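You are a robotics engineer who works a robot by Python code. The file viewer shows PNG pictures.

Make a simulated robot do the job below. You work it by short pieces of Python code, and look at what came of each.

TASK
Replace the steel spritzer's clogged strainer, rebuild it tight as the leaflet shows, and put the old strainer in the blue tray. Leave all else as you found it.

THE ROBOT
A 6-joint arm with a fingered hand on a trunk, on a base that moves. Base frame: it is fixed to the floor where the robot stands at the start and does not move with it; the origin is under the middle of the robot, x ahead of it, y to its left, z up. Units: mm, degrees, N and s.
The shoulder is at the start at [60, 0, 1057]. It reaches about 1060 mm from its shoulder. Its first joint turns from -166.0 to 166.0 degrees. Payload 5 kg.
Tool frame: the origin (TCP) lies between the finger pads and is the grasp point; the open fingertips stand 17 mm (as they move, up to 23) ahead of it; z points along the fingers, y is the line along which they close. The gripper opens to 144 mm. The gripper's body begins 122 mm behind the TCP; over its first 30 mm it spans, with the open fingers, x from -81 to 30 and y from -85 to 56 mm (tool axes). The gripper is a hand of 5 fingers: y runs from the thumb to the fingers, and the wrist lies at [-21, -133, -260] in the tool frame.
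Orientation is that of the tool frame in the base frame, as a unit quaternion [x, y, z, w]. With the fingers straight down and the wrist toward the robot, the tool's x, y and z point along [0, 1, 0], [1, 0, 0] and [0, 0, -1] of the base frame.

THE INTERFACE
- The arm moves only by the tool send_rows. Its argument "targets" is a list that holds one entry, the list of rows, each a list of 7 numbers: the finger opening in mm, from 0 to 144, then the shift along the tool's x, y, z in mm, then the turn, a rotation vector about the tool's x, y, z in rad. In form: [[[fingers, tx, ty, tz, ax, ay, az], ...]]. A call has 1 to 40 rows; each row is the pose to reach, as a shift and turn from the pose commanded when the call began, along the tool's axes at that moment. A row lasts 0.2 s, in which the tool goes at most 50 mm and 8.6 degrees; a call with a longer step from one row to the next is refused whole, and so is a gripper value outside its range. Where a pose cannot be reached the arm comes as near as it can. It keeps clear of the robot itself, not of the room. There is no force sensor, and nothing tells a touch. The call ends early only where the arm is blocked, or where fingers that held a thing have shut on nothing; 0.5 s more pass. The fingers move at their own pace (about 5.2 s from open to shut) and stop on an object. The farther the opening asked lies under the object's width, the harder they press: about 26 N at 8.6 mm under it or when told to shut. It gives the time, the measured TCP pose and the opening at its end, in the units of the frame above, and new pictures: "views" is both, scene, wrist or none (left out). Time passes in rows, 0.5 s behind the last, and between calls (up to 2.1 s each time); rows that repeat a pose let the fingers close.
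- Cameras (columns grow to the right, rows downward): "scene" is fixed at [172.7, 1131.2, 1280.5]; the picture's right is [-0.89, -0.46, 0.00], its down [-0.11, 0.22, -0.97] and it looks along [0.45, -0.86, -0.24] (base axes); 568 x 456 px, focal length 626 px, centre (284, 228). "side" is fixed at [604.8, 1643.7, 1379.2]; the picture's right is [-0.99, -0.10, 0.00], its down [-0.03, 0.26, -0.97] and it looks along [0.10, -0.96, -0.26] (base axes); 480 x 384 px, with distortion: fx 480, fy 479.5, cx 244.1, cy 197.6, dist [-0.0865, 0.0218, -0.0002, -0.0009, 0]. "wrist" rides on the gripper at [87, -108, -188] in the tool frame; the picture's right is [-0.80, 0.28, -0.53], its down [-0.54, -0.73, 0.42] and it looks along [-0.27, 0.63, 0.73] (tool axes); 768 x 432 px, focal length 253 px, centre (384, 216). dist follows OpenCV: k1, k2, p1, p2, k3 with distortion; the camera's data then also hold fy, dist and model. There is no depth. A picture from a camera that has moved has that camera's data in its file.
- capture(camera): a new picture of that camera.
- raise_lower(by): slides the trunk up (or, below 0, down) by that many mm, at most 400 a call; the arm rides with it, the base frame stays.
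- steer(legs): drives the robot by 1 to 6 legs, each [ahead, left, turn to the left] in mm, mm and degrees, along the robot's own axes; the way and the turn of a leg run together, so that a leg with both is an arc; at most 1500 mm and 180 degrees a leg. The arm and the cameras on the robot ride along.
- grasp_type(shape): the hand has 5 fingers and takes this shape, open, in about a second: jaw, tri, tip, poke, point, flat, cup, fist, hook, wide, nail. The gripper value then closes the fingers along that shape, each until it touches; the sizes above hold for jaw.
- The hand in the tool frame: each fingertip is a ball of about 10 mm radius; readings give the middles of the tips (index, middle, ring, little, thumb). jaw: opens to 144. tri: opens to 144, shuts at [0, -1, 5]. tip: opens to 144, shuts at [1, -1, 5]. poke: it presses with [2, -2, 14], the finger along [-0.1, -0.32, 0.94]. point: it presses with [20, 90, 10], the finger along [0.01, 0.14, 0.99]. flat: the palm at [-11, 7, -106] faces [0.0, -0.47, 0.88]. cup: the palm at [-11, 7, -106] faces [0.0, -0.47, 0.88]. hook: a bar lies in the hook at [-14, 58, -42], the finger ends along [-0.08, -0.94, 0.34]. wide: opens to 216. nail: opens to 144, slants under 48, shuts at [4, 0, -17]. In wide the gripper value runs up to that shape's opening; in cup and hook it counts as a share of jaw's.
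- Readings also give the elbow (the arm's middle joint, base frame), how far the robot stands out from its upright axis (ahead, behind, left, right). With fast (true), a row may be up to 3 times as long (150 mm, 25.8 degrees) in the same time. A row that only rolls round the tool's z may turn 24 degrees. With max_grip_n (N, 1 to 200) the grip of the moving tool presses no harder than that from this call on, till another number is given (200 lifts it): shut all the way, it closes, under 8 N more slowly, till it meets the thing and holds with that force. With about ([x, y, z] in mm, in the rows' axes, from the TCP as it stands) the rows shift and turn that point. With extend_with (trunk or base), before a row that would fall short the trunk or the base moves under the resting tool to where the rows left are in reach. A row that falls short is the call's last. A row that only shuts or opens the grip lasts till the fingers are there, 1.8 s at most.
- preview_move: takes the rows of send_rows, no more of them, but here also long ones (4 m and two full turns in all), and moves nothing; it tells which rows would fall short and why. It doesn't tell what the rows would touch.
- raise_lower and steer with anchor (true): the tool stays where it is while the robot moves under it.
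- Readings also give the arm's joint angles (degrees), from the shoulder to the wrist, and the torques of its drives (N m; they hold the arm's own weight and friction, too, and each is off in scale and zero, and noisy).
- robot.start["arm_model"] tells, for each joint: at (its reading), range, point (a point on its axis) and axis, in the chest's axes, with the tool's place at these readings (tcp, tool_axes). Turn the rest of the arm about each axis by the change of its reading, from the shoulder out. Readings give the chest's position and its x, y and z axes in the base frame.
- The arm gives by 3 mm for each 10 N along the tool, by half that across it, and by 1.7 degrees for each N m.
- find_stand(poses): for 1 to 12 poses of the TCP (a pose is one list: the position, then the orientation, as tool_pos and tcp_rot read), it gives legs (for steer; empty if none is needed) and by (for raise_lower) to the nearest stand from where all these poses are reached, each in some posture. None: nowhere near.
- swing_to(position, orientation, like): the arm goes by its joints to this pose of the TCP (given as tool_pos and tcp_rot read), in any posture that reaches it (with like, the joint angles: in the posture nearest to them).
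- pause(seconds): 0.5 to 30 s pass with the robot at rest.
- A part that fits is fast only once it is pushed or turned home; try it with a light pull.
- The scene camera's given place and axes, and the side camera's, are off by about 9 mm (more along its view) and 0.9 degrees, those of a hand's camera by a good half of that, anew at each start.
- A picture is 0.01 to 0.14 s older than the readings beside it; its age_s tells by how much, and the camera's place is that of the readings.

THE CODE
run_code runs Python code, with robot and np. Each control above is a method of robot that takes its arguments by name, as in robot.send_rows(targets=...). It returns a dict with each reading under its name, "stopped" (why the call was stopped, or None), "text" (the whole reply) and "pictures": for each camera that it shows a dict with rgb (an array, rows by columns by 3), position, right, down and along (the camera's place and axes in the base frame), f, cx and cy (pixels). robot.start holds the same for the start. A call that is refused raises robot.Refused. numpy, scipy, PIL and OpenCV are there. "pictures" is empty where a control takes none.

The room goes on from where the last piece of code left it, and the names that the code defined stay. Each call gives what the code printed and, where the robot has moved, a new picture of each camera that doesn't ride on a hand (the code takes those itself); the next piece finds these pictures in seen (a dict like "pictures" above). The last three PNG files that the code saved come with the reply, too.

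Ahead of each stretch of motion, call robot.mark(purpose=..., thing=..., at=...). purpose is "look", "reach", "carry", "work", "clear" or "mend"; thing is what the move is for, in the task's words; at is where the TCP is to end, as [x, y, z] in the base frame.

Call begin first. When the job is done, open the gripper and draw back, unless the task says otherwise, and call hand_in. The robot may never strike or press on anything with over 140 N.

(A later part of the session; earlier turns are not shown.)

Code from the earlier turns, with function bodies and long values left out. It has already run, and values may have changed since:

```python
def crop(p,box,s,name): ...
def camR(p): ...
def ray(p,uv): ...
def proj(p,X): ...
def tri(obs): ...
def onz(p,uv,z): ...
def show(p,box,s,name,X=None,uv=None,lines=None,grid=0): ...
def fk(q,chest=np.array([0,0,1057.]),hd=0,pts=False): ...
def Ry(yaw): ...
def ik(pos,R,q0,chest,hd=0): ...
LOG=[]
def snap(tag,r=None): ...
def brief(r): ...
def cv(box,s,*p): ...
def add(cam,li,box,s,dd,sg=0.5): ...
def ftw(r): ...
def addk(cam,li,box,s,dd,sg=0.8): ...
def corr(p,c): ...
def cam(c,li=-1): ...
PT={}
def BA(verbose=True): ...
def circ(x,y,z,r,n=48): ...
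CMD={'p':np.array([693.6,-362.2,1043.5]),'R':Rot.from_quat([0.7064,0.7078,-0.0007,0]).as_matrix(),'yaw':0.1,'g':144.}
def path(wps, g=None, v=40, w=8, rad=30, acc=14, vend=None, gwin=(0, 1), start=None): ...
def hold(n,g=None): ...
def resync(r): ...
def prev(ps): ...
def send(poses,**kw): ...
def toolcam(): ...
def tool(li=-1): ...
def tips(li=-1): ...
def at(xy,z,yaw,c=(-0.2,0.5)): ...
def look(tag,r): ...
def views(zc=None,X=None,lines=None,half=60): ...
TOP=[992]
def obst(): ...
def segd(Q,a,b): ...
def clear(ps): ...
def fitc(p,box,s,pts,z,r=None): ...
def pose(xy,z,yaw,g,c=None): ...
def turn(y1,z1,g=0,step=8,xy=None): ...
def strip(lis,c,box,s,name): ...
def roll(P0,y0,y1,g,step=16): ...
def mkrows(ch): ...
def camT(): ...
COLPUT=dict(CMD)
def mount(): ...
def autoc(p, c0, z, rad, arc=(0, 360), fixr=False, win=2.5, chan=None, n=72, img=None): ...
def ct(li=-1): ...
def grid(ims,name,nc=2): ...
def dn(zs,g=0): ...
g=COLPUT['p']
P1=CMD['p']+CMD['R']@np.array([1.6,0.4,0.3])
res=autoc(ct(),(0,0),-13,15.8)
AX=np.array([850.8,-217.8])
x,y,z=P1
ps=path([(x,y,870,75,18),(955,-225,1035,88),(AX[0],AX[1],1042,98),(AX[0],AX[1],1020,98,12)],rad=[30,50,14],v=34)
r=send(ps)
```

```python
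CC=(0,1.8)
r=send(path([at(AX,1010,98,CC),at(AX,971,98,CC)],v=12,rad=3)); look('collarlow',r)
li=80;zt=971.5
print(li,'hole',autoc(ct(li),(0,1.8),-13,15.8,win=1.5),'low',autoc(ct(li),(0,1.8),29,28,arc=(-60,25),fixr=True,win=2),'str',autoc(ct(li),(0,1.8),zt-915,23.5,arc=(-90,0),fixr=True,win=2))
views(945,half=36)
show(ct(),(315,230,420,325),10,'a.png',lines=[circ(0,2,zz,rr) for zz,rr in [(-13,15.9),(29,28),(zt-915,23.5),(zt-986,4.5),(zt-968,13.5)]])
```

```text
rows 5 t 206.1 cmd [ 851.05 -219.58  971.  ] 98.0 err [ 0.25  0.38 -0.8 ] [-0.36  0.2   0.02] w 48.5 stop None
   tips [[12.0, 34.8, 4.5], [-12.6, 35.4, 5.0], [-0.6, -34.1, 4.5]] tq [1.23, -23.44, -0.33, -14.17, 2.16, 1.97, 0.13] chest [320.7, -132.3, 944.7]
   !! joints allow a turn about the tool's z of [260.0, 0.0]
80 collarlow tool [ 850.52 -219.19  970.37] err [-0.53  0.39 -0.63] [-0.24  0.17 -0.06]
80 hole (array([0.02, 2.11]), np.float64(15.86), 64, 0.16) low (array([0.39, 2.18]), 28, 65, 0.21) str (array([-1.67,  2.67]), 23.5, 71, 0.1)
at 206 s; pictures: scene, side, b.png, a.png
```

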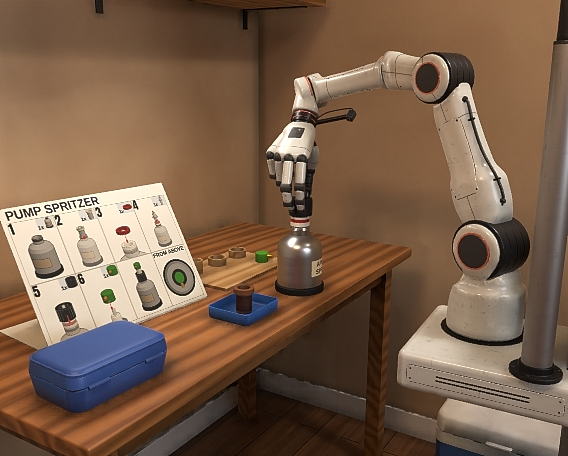

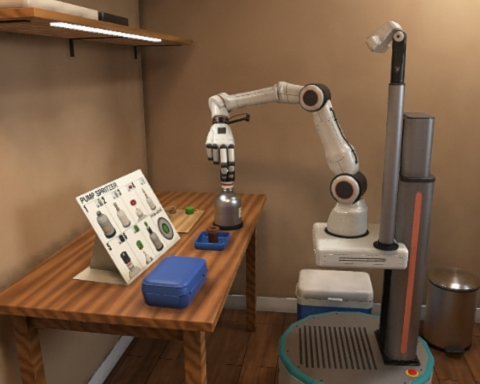

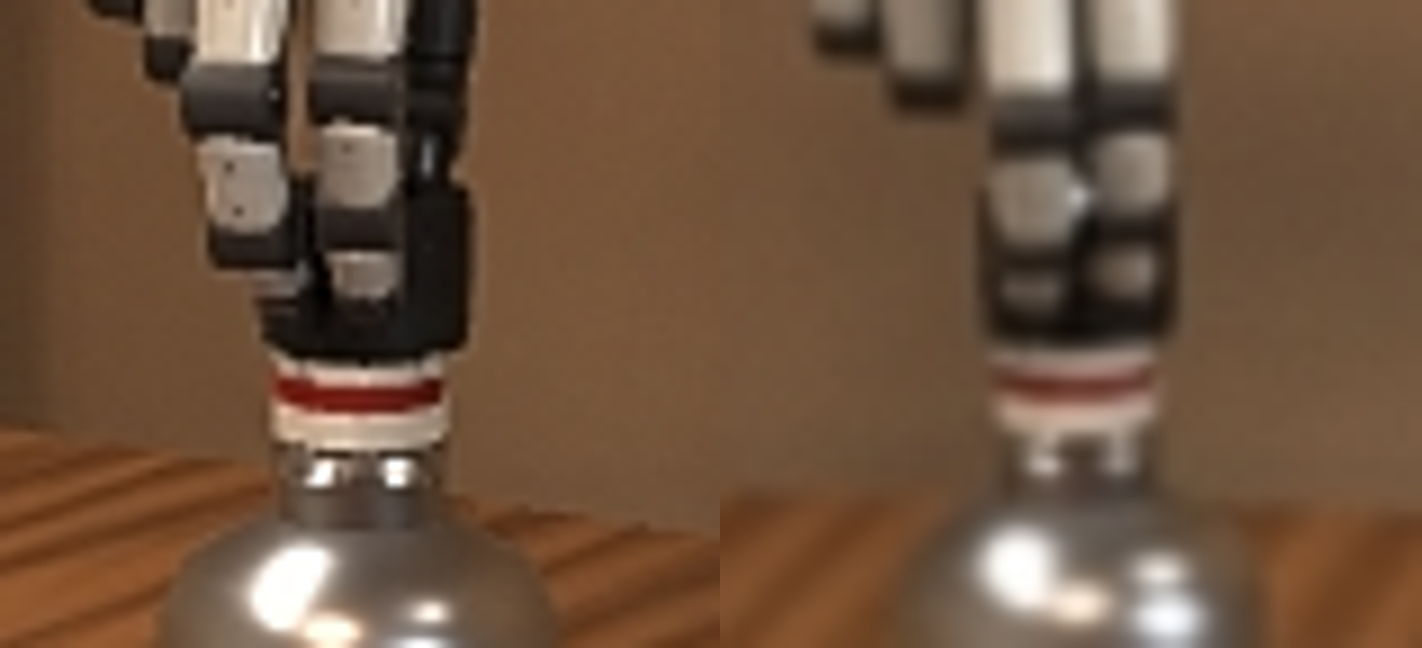

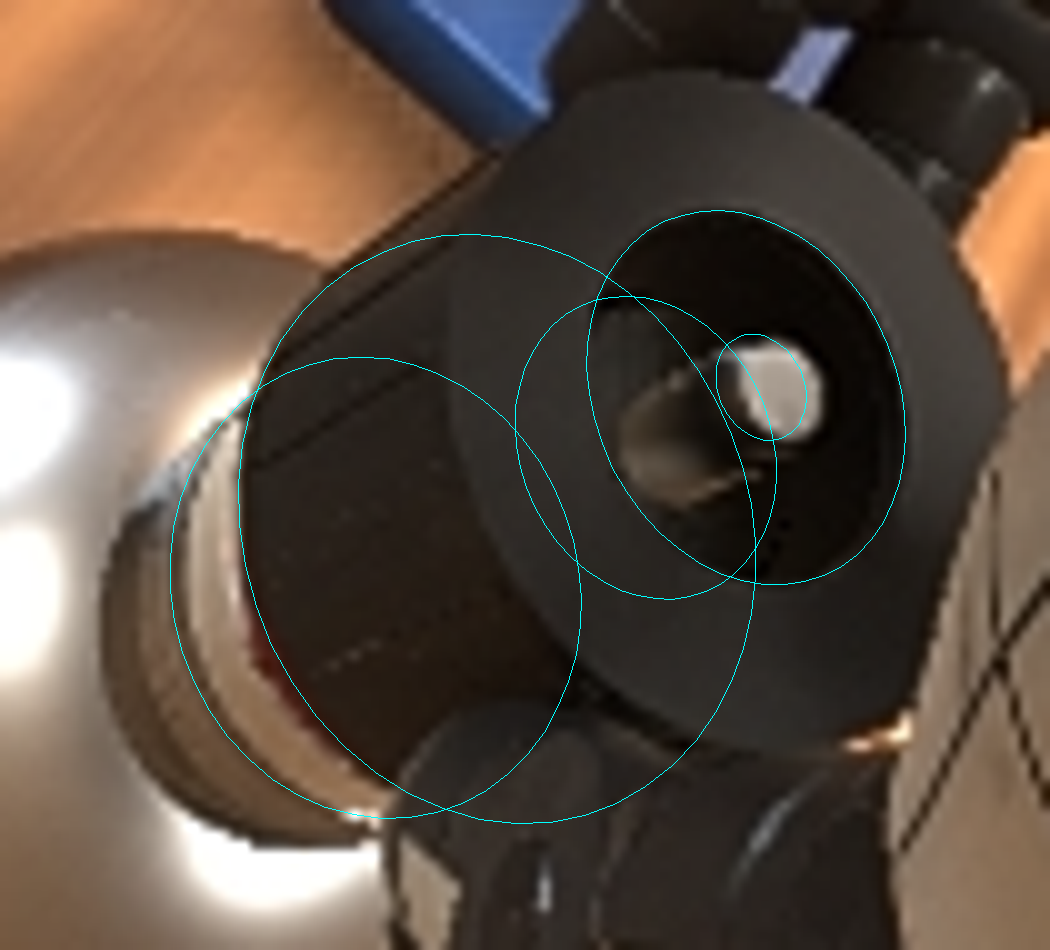

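```python
AX=np.array([852.1,-217.5])
r=send([pose(AX,z,98,0) for z in (970,966,961,955,949,944,940.5,938.2)]); look('collarseat',r)
views(925,half=40,lines=[circ(*AX,910,28),circ(*AX,952,28)])
strip([35,36,81],'wrist',(330,230,430,320),5.3,'c.png')
```

```text
rows 8 t 208.0 cmd [ 852.35 -219.28  938.2 ] 98 err [-1.25  0.68  1.1 ] [-0.25  0.33  0.02] w 48.7 stop None
   tips [[13.3, 35.7, 4.8], [-12.6, 35.4, 5.0], [1.2, -34.2, 4.6]] tq [0.23, -23.15, -0.38, -15.05, 2.49, 1.5, -0.07] chest [320.3, -132.4, 944.8]
   !! joints allow a turn about the tool's z of [100.0, 0.0]
81 collarseat tool [ 850.75 -219.41  939.03] err [-1.6  -0.13  0.83] [-0.19  0.21  0.11]
at 208 s; pictures: scene, side, a.png, b.png, c.png
```

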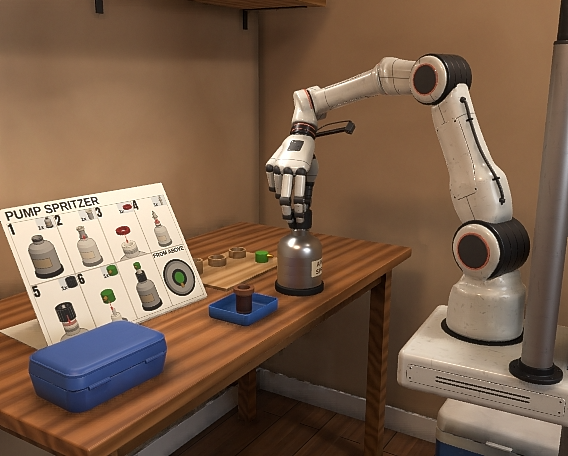

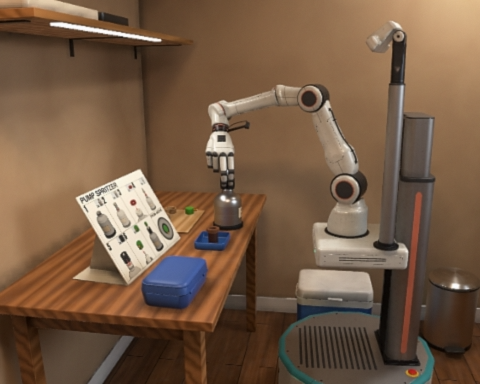

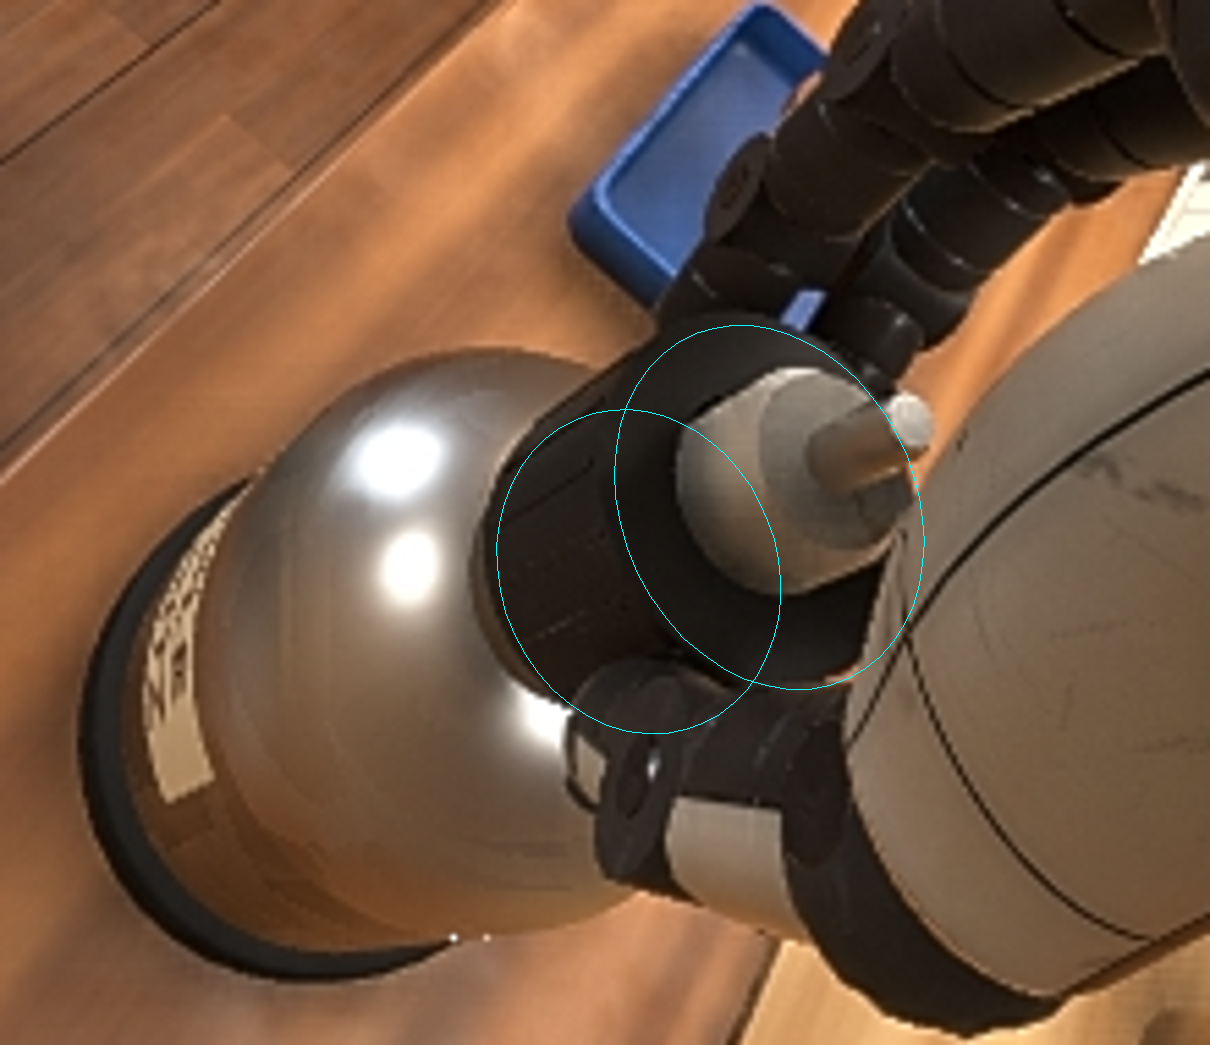

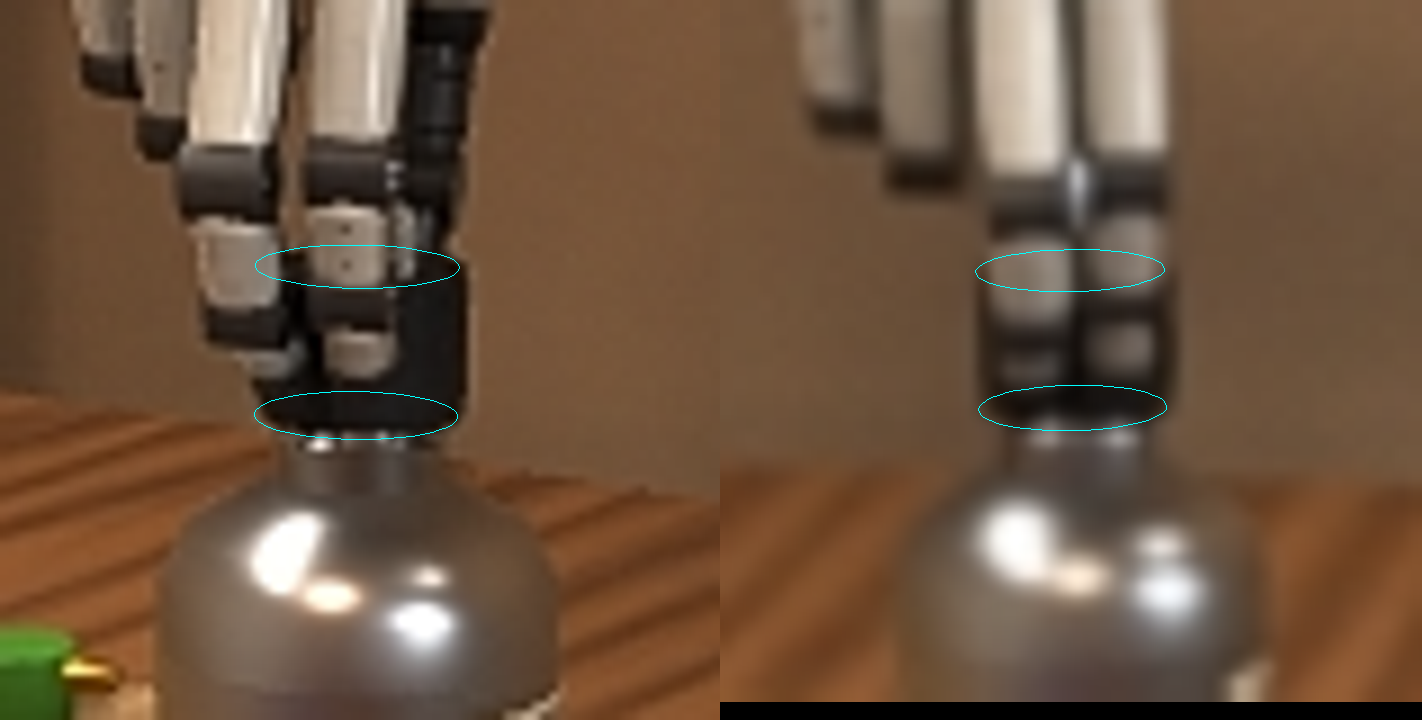

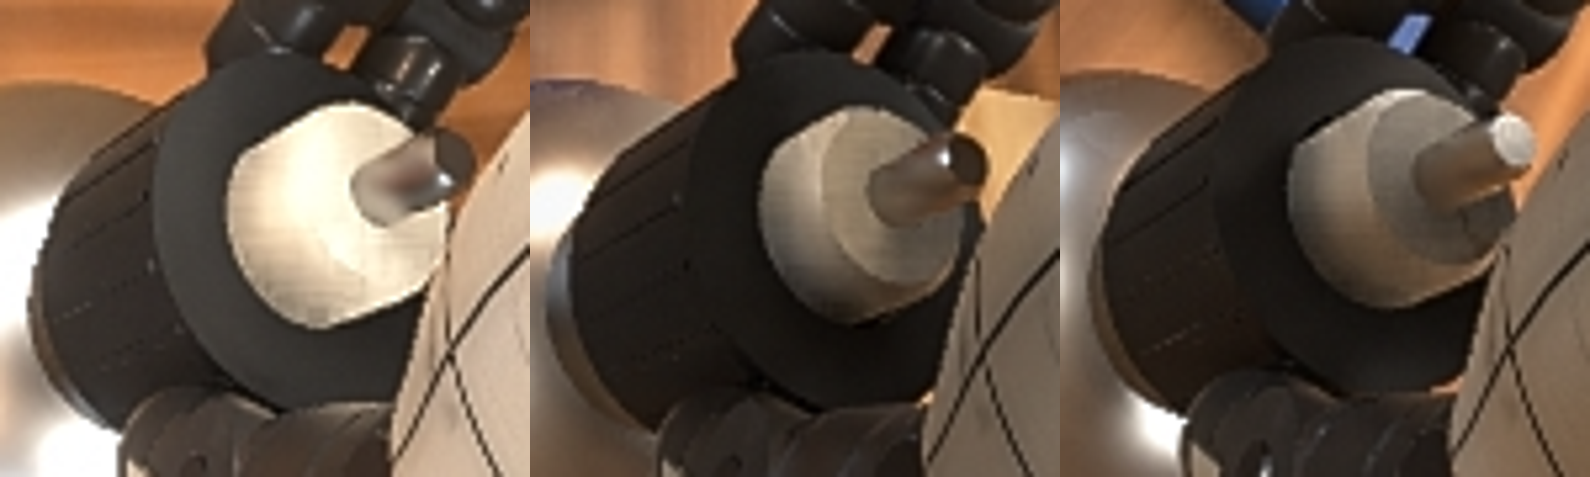

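```python
AX=np.array([851.2,-217.5])
robot.mark(purpose='work',thing='spritzer collar',at=[851,-217,936])
r=send(turn(-130,935.6)); look('screw1',r)
views(890,half=60,X=[PT['labTL'],PT['labBL']])
strip([28,34,81,82],'wrist',(365,236,430,296),6,'c.png')
```

```text
rows 30 t 214.3 cmd [ 852.36 -216.12  935.6 ] -130.0 err [-0.36 -0.48  1.5 ] [-0.19 -0.18  0.01] w 47.9 stop None
   tips [[11.9, 35.5, 3.9], [-12.6, 35.4, 5.0], [-1.2, -33.5, 4.0]] tq [1.68, -19.87, -0.26, -14.0, -2.02, -0.94, 0.36] chest [320.2, -131.8, 944.8]
   !! joints allow a turn about the tool's z of [110.0, -110.0]
82 screw1 tool [ 851.1  -215.5   937.54] err [-1.26  0.62  1.94] [-0.1  -0.29 -0.06]
at 214 s; pictures: scene, side, a.png, b.png, c.png
```

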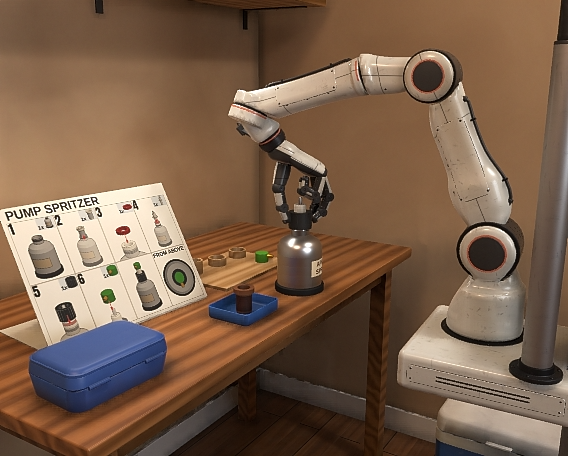

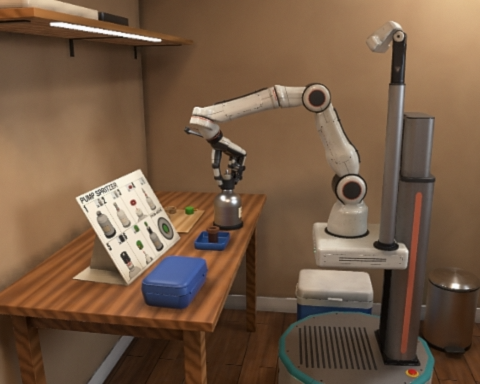

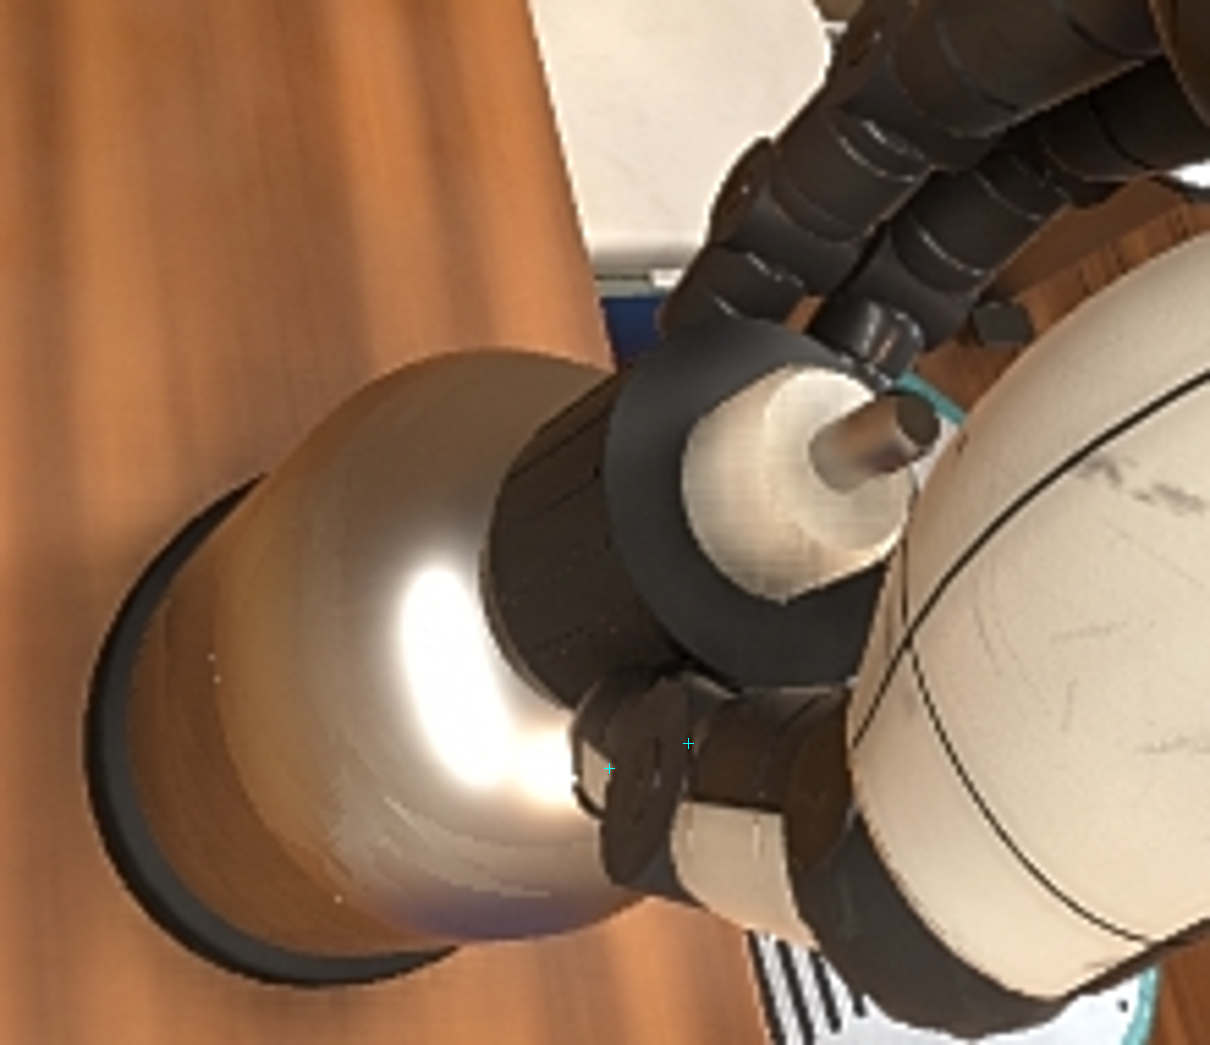

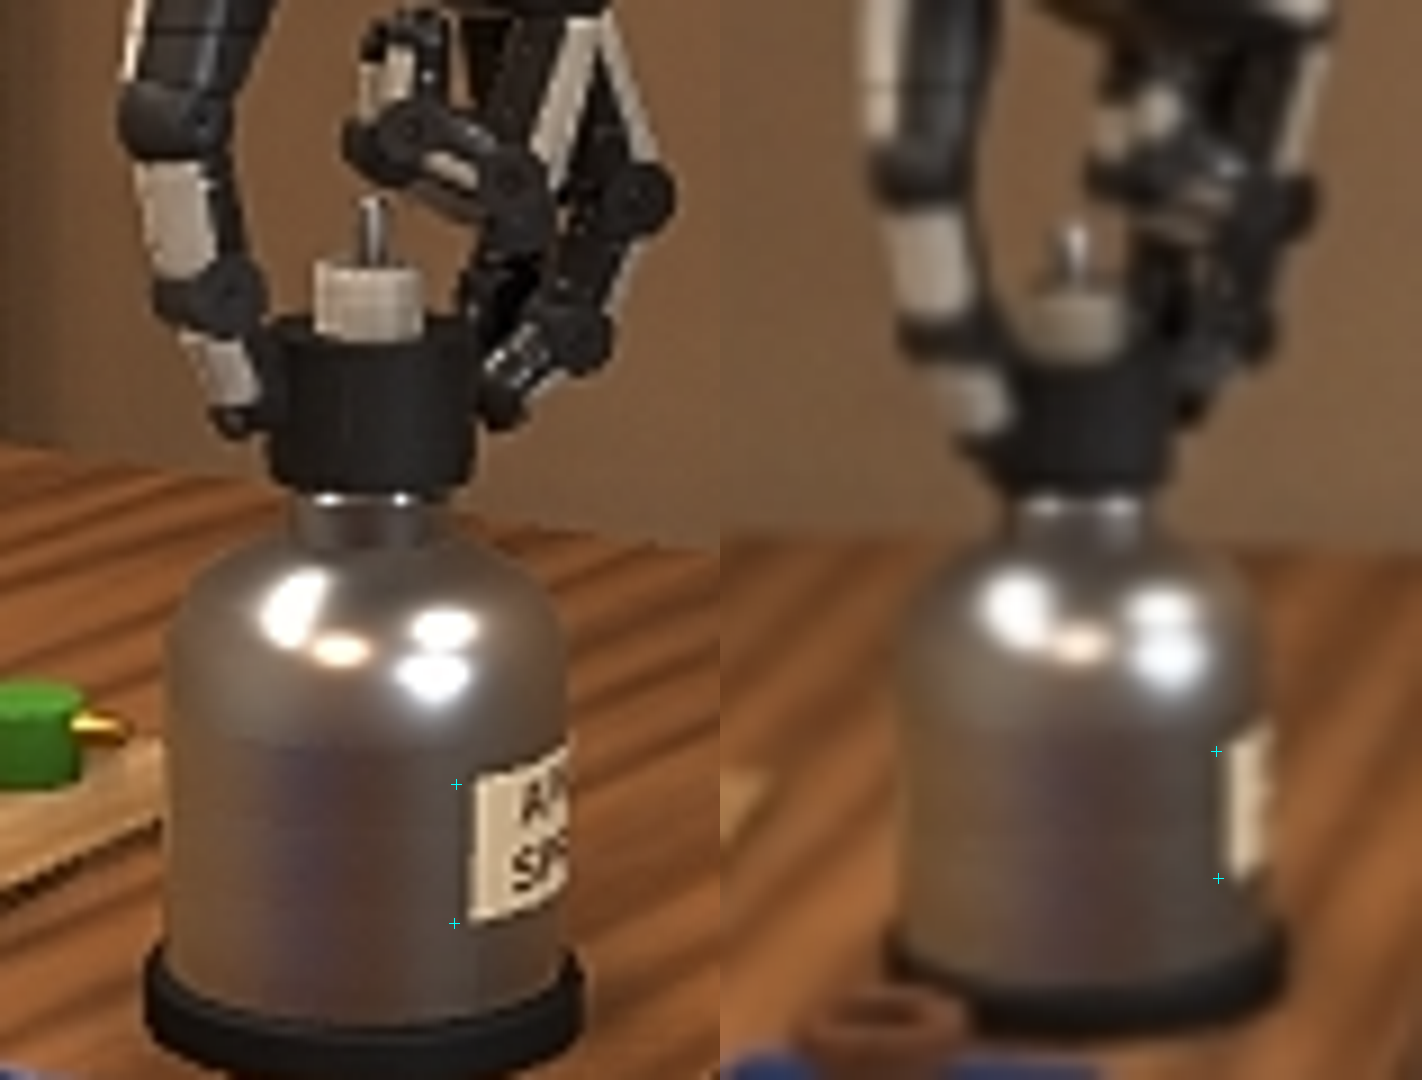

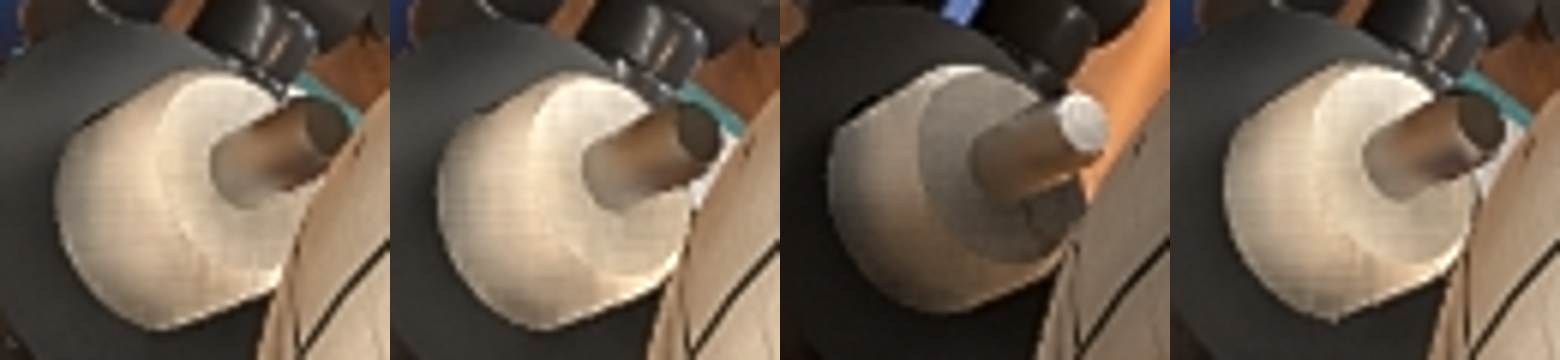

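```python
for i,l in enumerate(LOG): print(i,l.get('tag'), end=' | ')
print()
print(LOG[82].keys())
show(LOG[82]['wrist'],(0,0,768,432),1.6,'a.png')
strip([10,81,82],'wrist',(340,200,450,320),5,'b.png')
strip([0,81,82],'scene',(230,150,330,330),4,'c.png')
print(proj(cam('scene'),np.array([851,-217,930])))
```

```text
0 start | 1 stand | 2 low | 3 overhead | 4 overhead | 5 headgrip | 6 headpull | 7 headover | 8 headdown | 9 headrel | 10 collarpre | 11 collargrip | 12 turn1 | 13 turn2 | 14 turn3 | 15 rel1 | 16 back1 | 17 grip2 | 18 turn4 | 19 turn5 | 20 turn6 | 21 rel2 | 22 back2 | 23 grip3 | 24 turn7 | 25 turn8 | 26 rel3 | 27 back3 | 28 grip4 | 29 turn9 | 30 turn10 | 31 turn11 | 32 rel4 | 33 back4 | 34 grip5 | 35 turn12 | 36 turn13 | 37 collarup | 38 collardown | 39 collarrel | 40 pumppre | 41 pumpgrip | 42 pumpup1 | 43 pumpup2 | 44 pumpover | 45 pumpdown | 46 pumprel | 47 gaspre | 48 gaspre2 | 49 gasgrip | 50 gasup | 51 gasover | 52 gasdown | 53 gasrel | 54 oldpre | 55 oldgrip | 56 oldup1 | 57 oldup2 | 58 olddown | 59 oldrel | 60 newpre | 61 newgrip | 62 newover | 63 newin | 64 newrel | 65 gaspre3 | 66 gasgrip2 | 67 gasover2 | 68 gason | 69 gasrel2 | 70 pumppre2 | 71 pumpgrip2 | 72 pumpover2 | 73 pumpin1 | 74 pumpin2 | 75 pumppress | 76 pumprel2 | 77 collarpre2 | 78 collargrip2 | 79 collarover | 80 collarlow | 81 collarseat | 82 screw1 | 
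dict_keys(['tag', 'scene', 'side', 'wrist', 'r', 'rc'])
[299.92 219.37]
at 214 s; pictures: a.png, b.png, c.png
```

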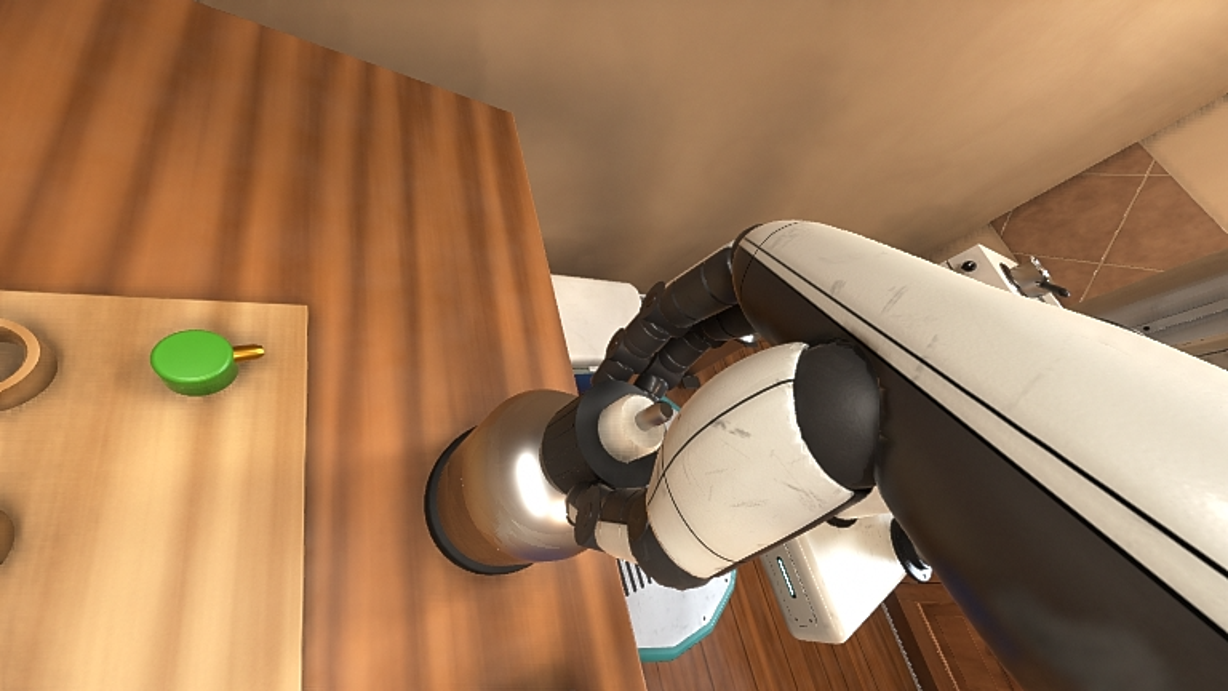

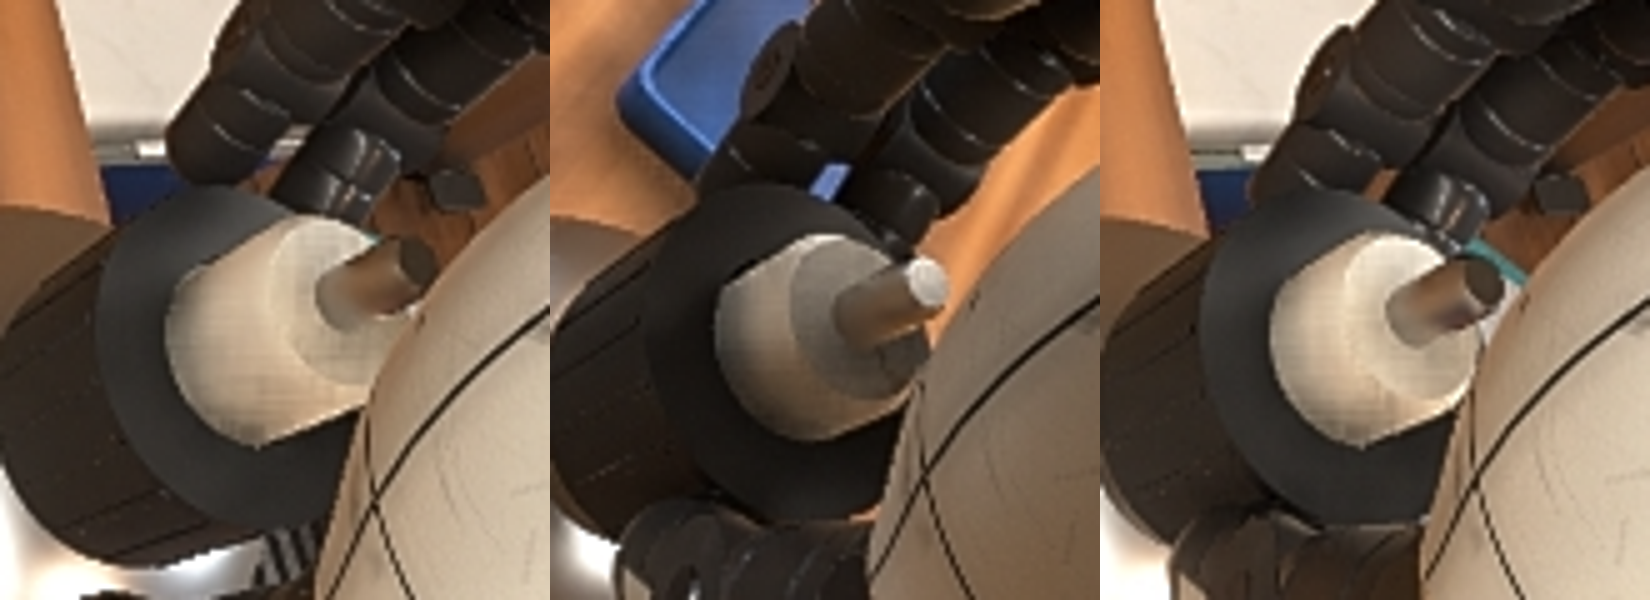

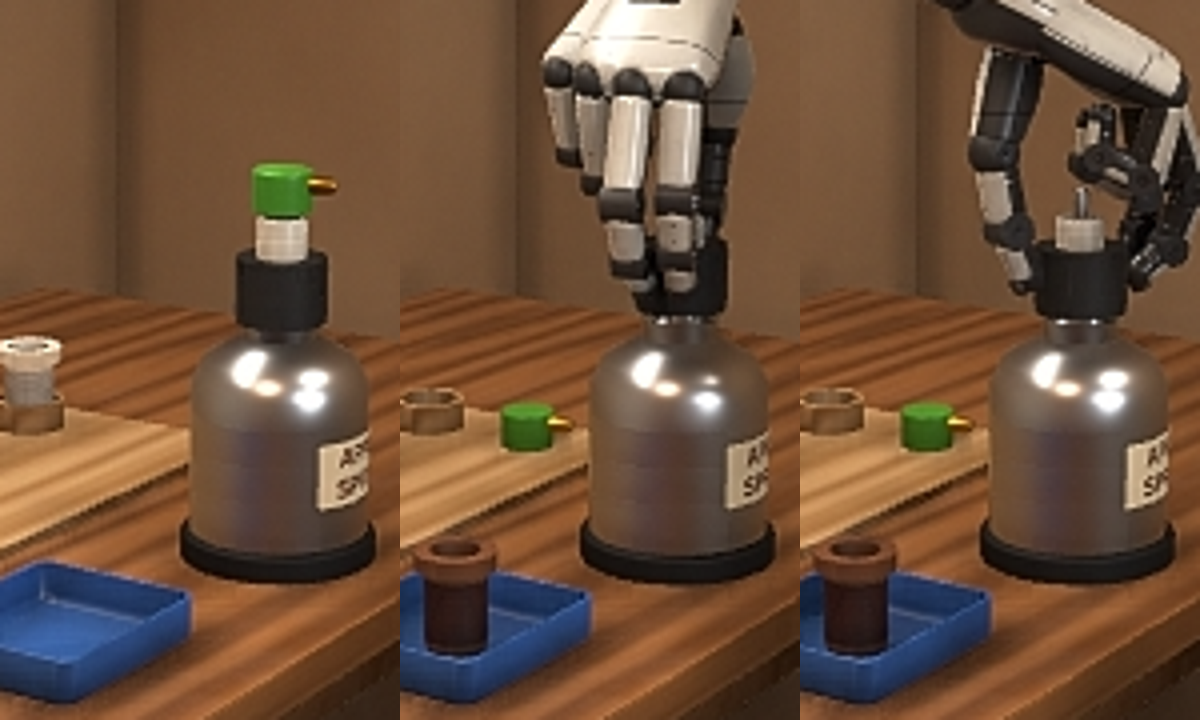

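```python
strip([10,25,31,35],'scene',(280,195,322,245),9,'a.png')
strip([36,80,81,82],'scene',(280,195,322,245),9,'b.png')
for i in [10,11,14,20,25,29,30,31,32,33,34,35,36,80,81,82]:
    r=LOG[i]['r']; g=LOG[i]['scene']['rgb'].astype(float).mean(2)
    print(i,LOG[i]['tag'],np.round(r['tool_pos'],1), np.round(g[226:236,297:304].mean(1)).astype(int))
```

```text
10 collarpre [ 850.8 -219.1  929.8] [36 36 36 36 36 36 34 50 47 44]
11 collargrip [ 849.3 -218.3  928.7] [36 36 35 35 35 35 32 57 52 53]
14 turn3 [ 850.6 -219.9  931.6] [22 25 25 22 21 17 53 54 53 57]
20 turn6 [ 851.5 -218.9  933.8] [25 26 26 25 23 32 67 61 61 62]
25 turn8 [ 850.9 -218.9  935.7] [27 25 26 25 74 60 57 58 58 55]
29 turn9 [ 851.4 -217.2  937.5] [30 32 30 23 77 68 54 56 57 52]
30 turn10 [ 850.2 -217.1  937.4] [ 33  33  31  28 101  57  54  55  55  53]
31 turn11 [ 851.2 -217.8  938.4] [ 22  24  21  19 120  57  59  60  61  63]
32 rel4 [ 851.6 -218.   938.3] [26 22 20 19 98 51 52 52 52 52]
33 back4 [ 849.9 -218.8  938.7] [ 36  36  34  31 104  53  55  56  56  56]
34 grip5 [ 850.9 -218.2  938.3] [ 37  37  35  32 108  57  60  60  60  60]
35 turn12 [ 850.6 -217.8  938.7] [ 34  34  32  38 112  58  61  63  62  59]
36 turn13 [ 851.6 -219.   942.2] [ 27  21 101 102  85  62  60  64  65  64]
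80 collarlow [ 851.3 -219.2  970.2] [189  61 132 123  98  64  68  68  69  64]
81 collarseat [ 851.1 -218.6  939.3] [27 25 19 80 73 57 60 60 60 61]
82 screw1 [ 852.  -216.6  937.1] [ 36  36  34  31 106  57  59  59  59  58]
at 214 s; pictures: a.png, b.png
```

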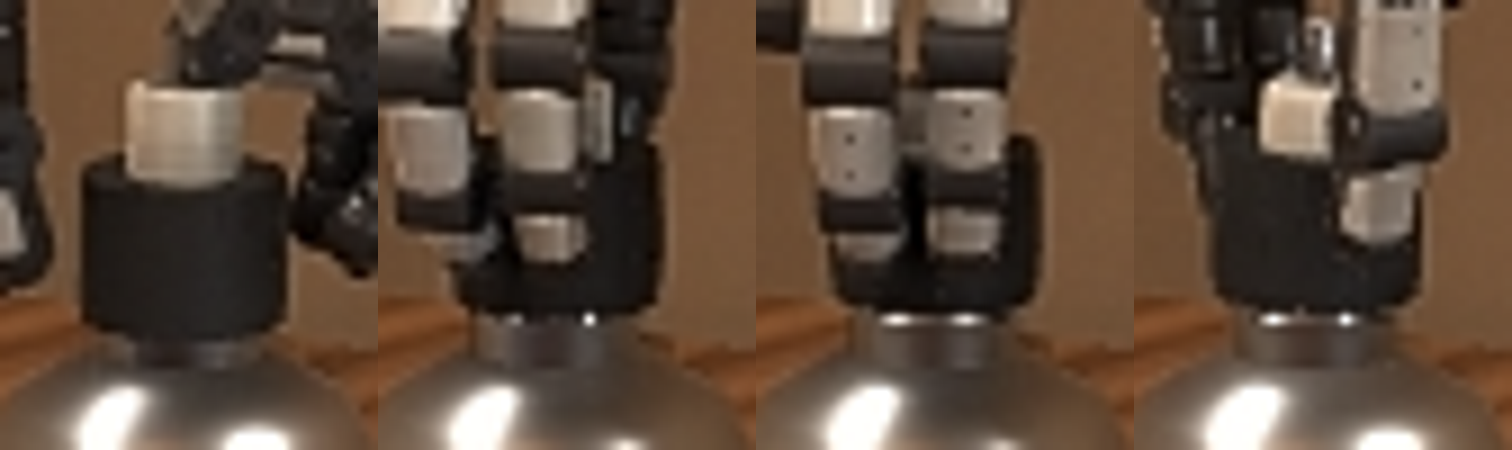

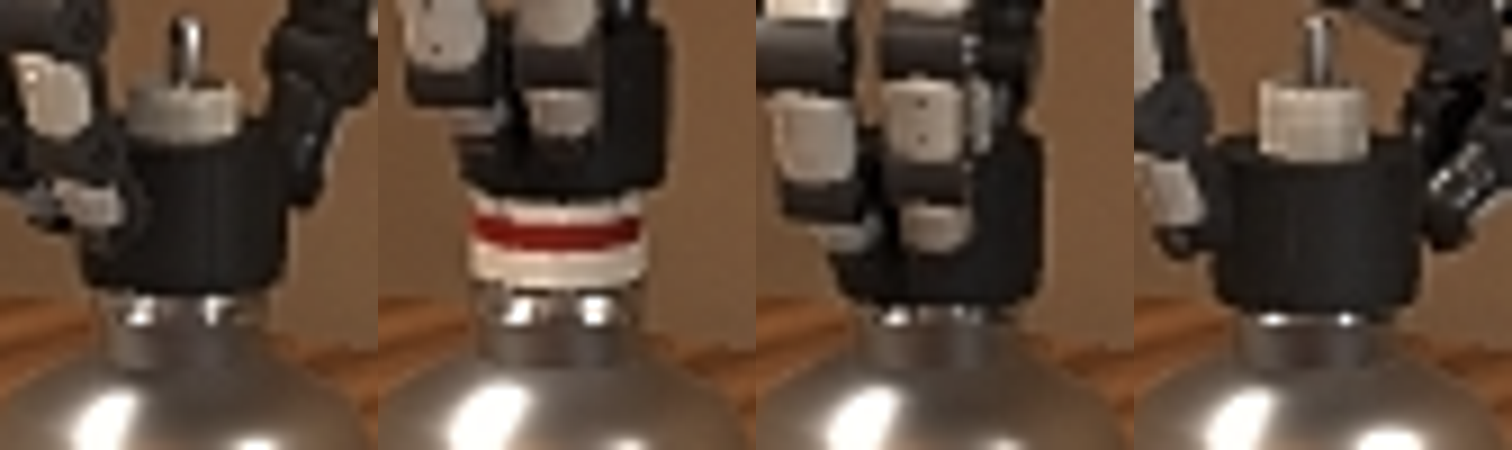

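```python
def edge(i):
    g=LOG[i]['scene']['rgb'].astype(float).mean(2); return np.round(g[226:236,297:304].mean(1)).astype(int)
def regrip(z,y1=98,g=70):
    global CC
    P0=CMD['p'].copy(); y0=CMD['yaw']; CC=(0,0.2)
    P1=pose(AX,z,y1,0)[0]
    robot.mark(purpose='reach',thing='black collar',at=[float(v) for v in P1])
    ps=roll(P0,y0,y1,g,step=12); n=len(ps)
    ps=[(P0+(P1-P0)*min(1,(k+1)/6),q[1],g) for k,q in enumerate(ps)]
    return send([(P0,y0,0),(P0,y0,g)]+ps+[(P1,y1,g),(P1,y1,0),(P1,y1,0)],max_grip_n=26)
r=regrip(936.6); look('sgrip2',r); print(edge(-1))
robot.mark(purpose='work',thing='black collar',at=[AX[0],AX[1],933.6])
r=send(turn(-130,933.6)); look('screw2',r); print(edge(-1))
strip([10,82,83,84],'wrist',(365,236,430,296),6,'a.png')
strip([10,82,83,84],'scene',(280,195,322,245),9,'b.png')
```

```text
rows 26 t 223.0 cmd [ 851.23 -217.7   936.6 ] 98 err [-0.83 -0.9  -0.3 ] [0.34 0.02 0.15] w 47.9 stop None
   tips [[12.0, 33.3, 5.8], [-12.4, 32.1, 5.1], [-0.6, -36.0, 3.7]] tq [1.58, -23.41, -0.35, -13.12, 1.46, 2.16, 0.33] chest [320.9, -132.3, 944.7]
   !! joints allow a turn about the tool's z of [100.0, 0.0]
83 sgrip2 tool [ 851.16 -217.67  935.88] err [-0.06  0.02 -0.72] [0.15 0.02 0.12]
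[ 27  24  22  21 104  55  57  58  57  59]
rows 30 t 229.3 cmd [ 851.33 -217.35  933.6 ] -130.0 err [-1.63 -1.25  1.6 ] [-0.22  0.08  0.12] w 46.9 stop None
   tips [[11.9, 33.1, 6.1], [-12.7, 32.3, 5.7], [0.4, -35.7, 4.4]] tq [2.32, -21.06, -0.26, -14.5, -2.16, -0.69, 0.43] chest [320.9, -132.0, 944.6]
   !! joints allow a turn about the tool's z of [110.0, -110.0]
84 screw2 tool [ 848.88 -217.21  934.44] err [-2.45  0.13  0.84] [-0.13  0.04  0.07]
[37 36 37 36 32 64 58 57 58 56]
at 229 s; pictures: scene, side, a.png, b.png
```

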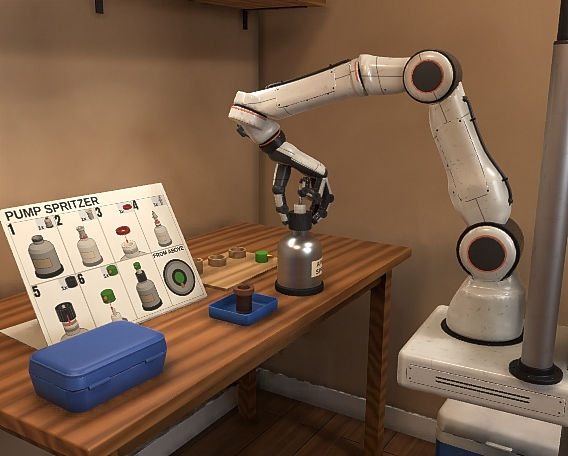

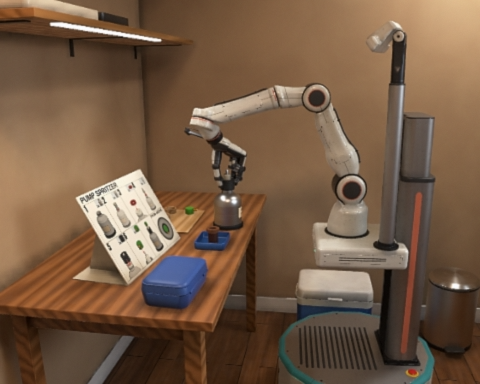

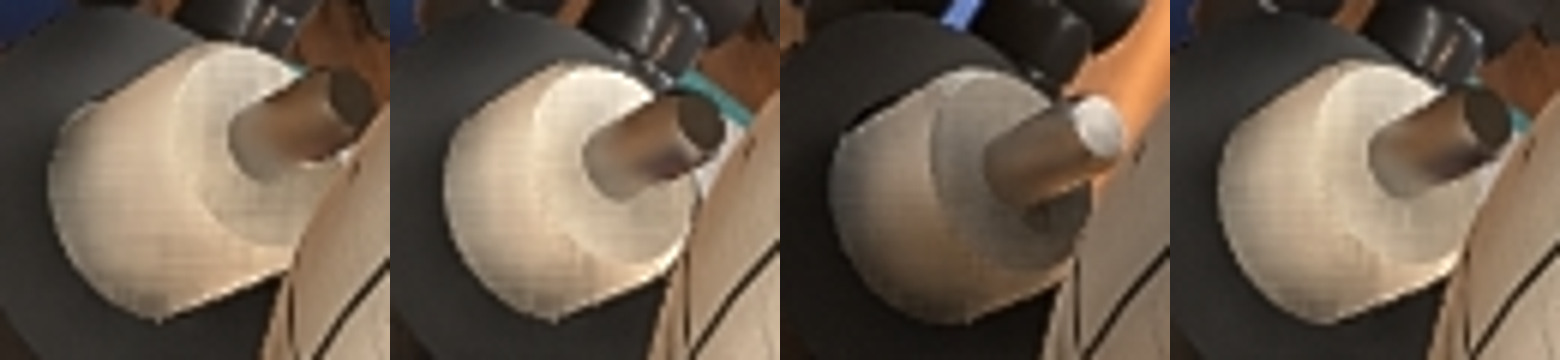

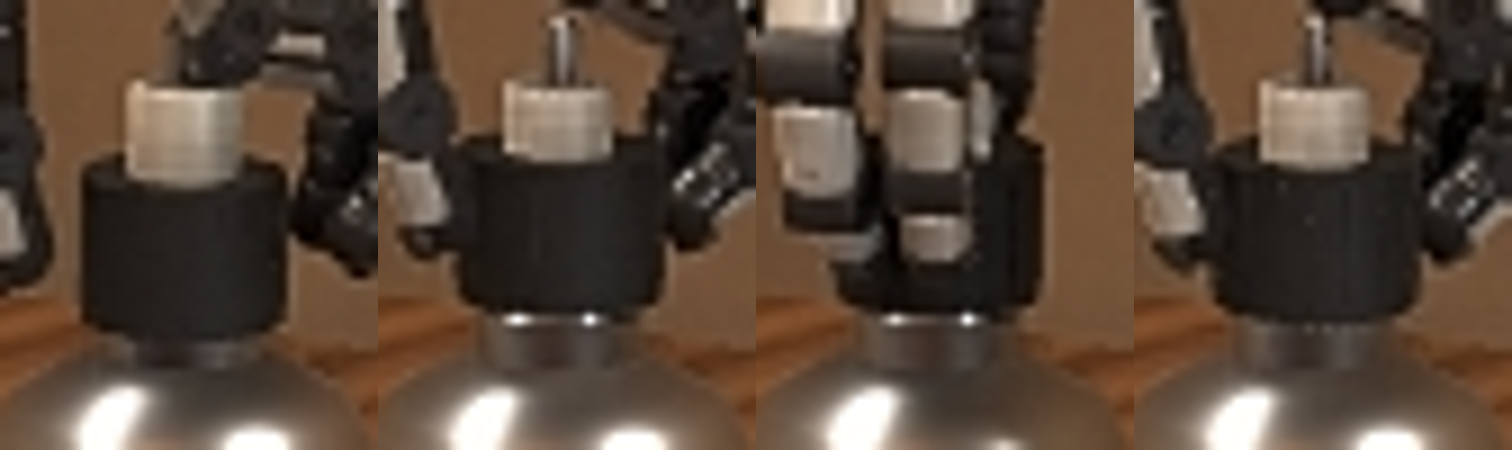

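```python
AX=np.array([850.5,-218.1])
r=regrip(934.7); look('sgrip3',r); print(edge(-1))
robot.mark(purpose='work',thing='black collar',at=[AX[0],AX[1],931.8])
r=send(turn(-130,931.8)); look('screw3',r); print(edge(-1))
strip([10,84,85,86],'wrist',(365,236,430,296),6,'a.png')
strip([10,82,84,86],'scene',(272,195,330,300),6.5,'b.png')
```

```text
rows 26 t 237.3 cmd [ 850.53 -218.3   934.7 ] 98 err [-0.53 -0.3  -0.1 ] [0.   0.   0.14] w 47.1 stop None
   tips [[11.9, 33.1, 6.1], [-12.0, 33.6, 6.2], [0.4, -35.7, 4.4]] tq [1.96, -23.08, -0.15, -14.88, 1.66, 1.52, 0.05] chest [321.1, -132.5, 944.6]
   !! joints allow a turn about the tool's z of [100.0, 0.0]
85 sgrip3 tool [ 850.47 -218.05  933.03] err [-0.05  0.24 -1.67] [-0.15 -0.05 -0.03]
[22 23 23 22 17 65 57 56 55 55]
rows 30 t 243.6 cmd [ 850.63 -217.95  931.8 ] -130.0 err [ 0.47 -1.65  0.8 ] [-0.29 -0.14 -0.24] w 46.7 stop None
   tips [[13.1, 32.5, 4.8], [-11.5, 32.7, 5.6], [-1.3, -36.0, 4.0]] tq [0.66, -21.77, -0.25, -12.8, -1.26, 0.26, 0.08] chest [321.4, -132.3, 944.7]
   !! joints allow a turn about the tool's z of [110.0, -110.0]
86 screw3 tool [ 850.65 -218.82  931.63] err [ 0.02 -0.88 -0.17] [-0.44 -0.11 -0.17]
[36 36 36 36 35 39 64 60 59 59]
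at 244 s; pictures: scene, side, a.png, b.png
```

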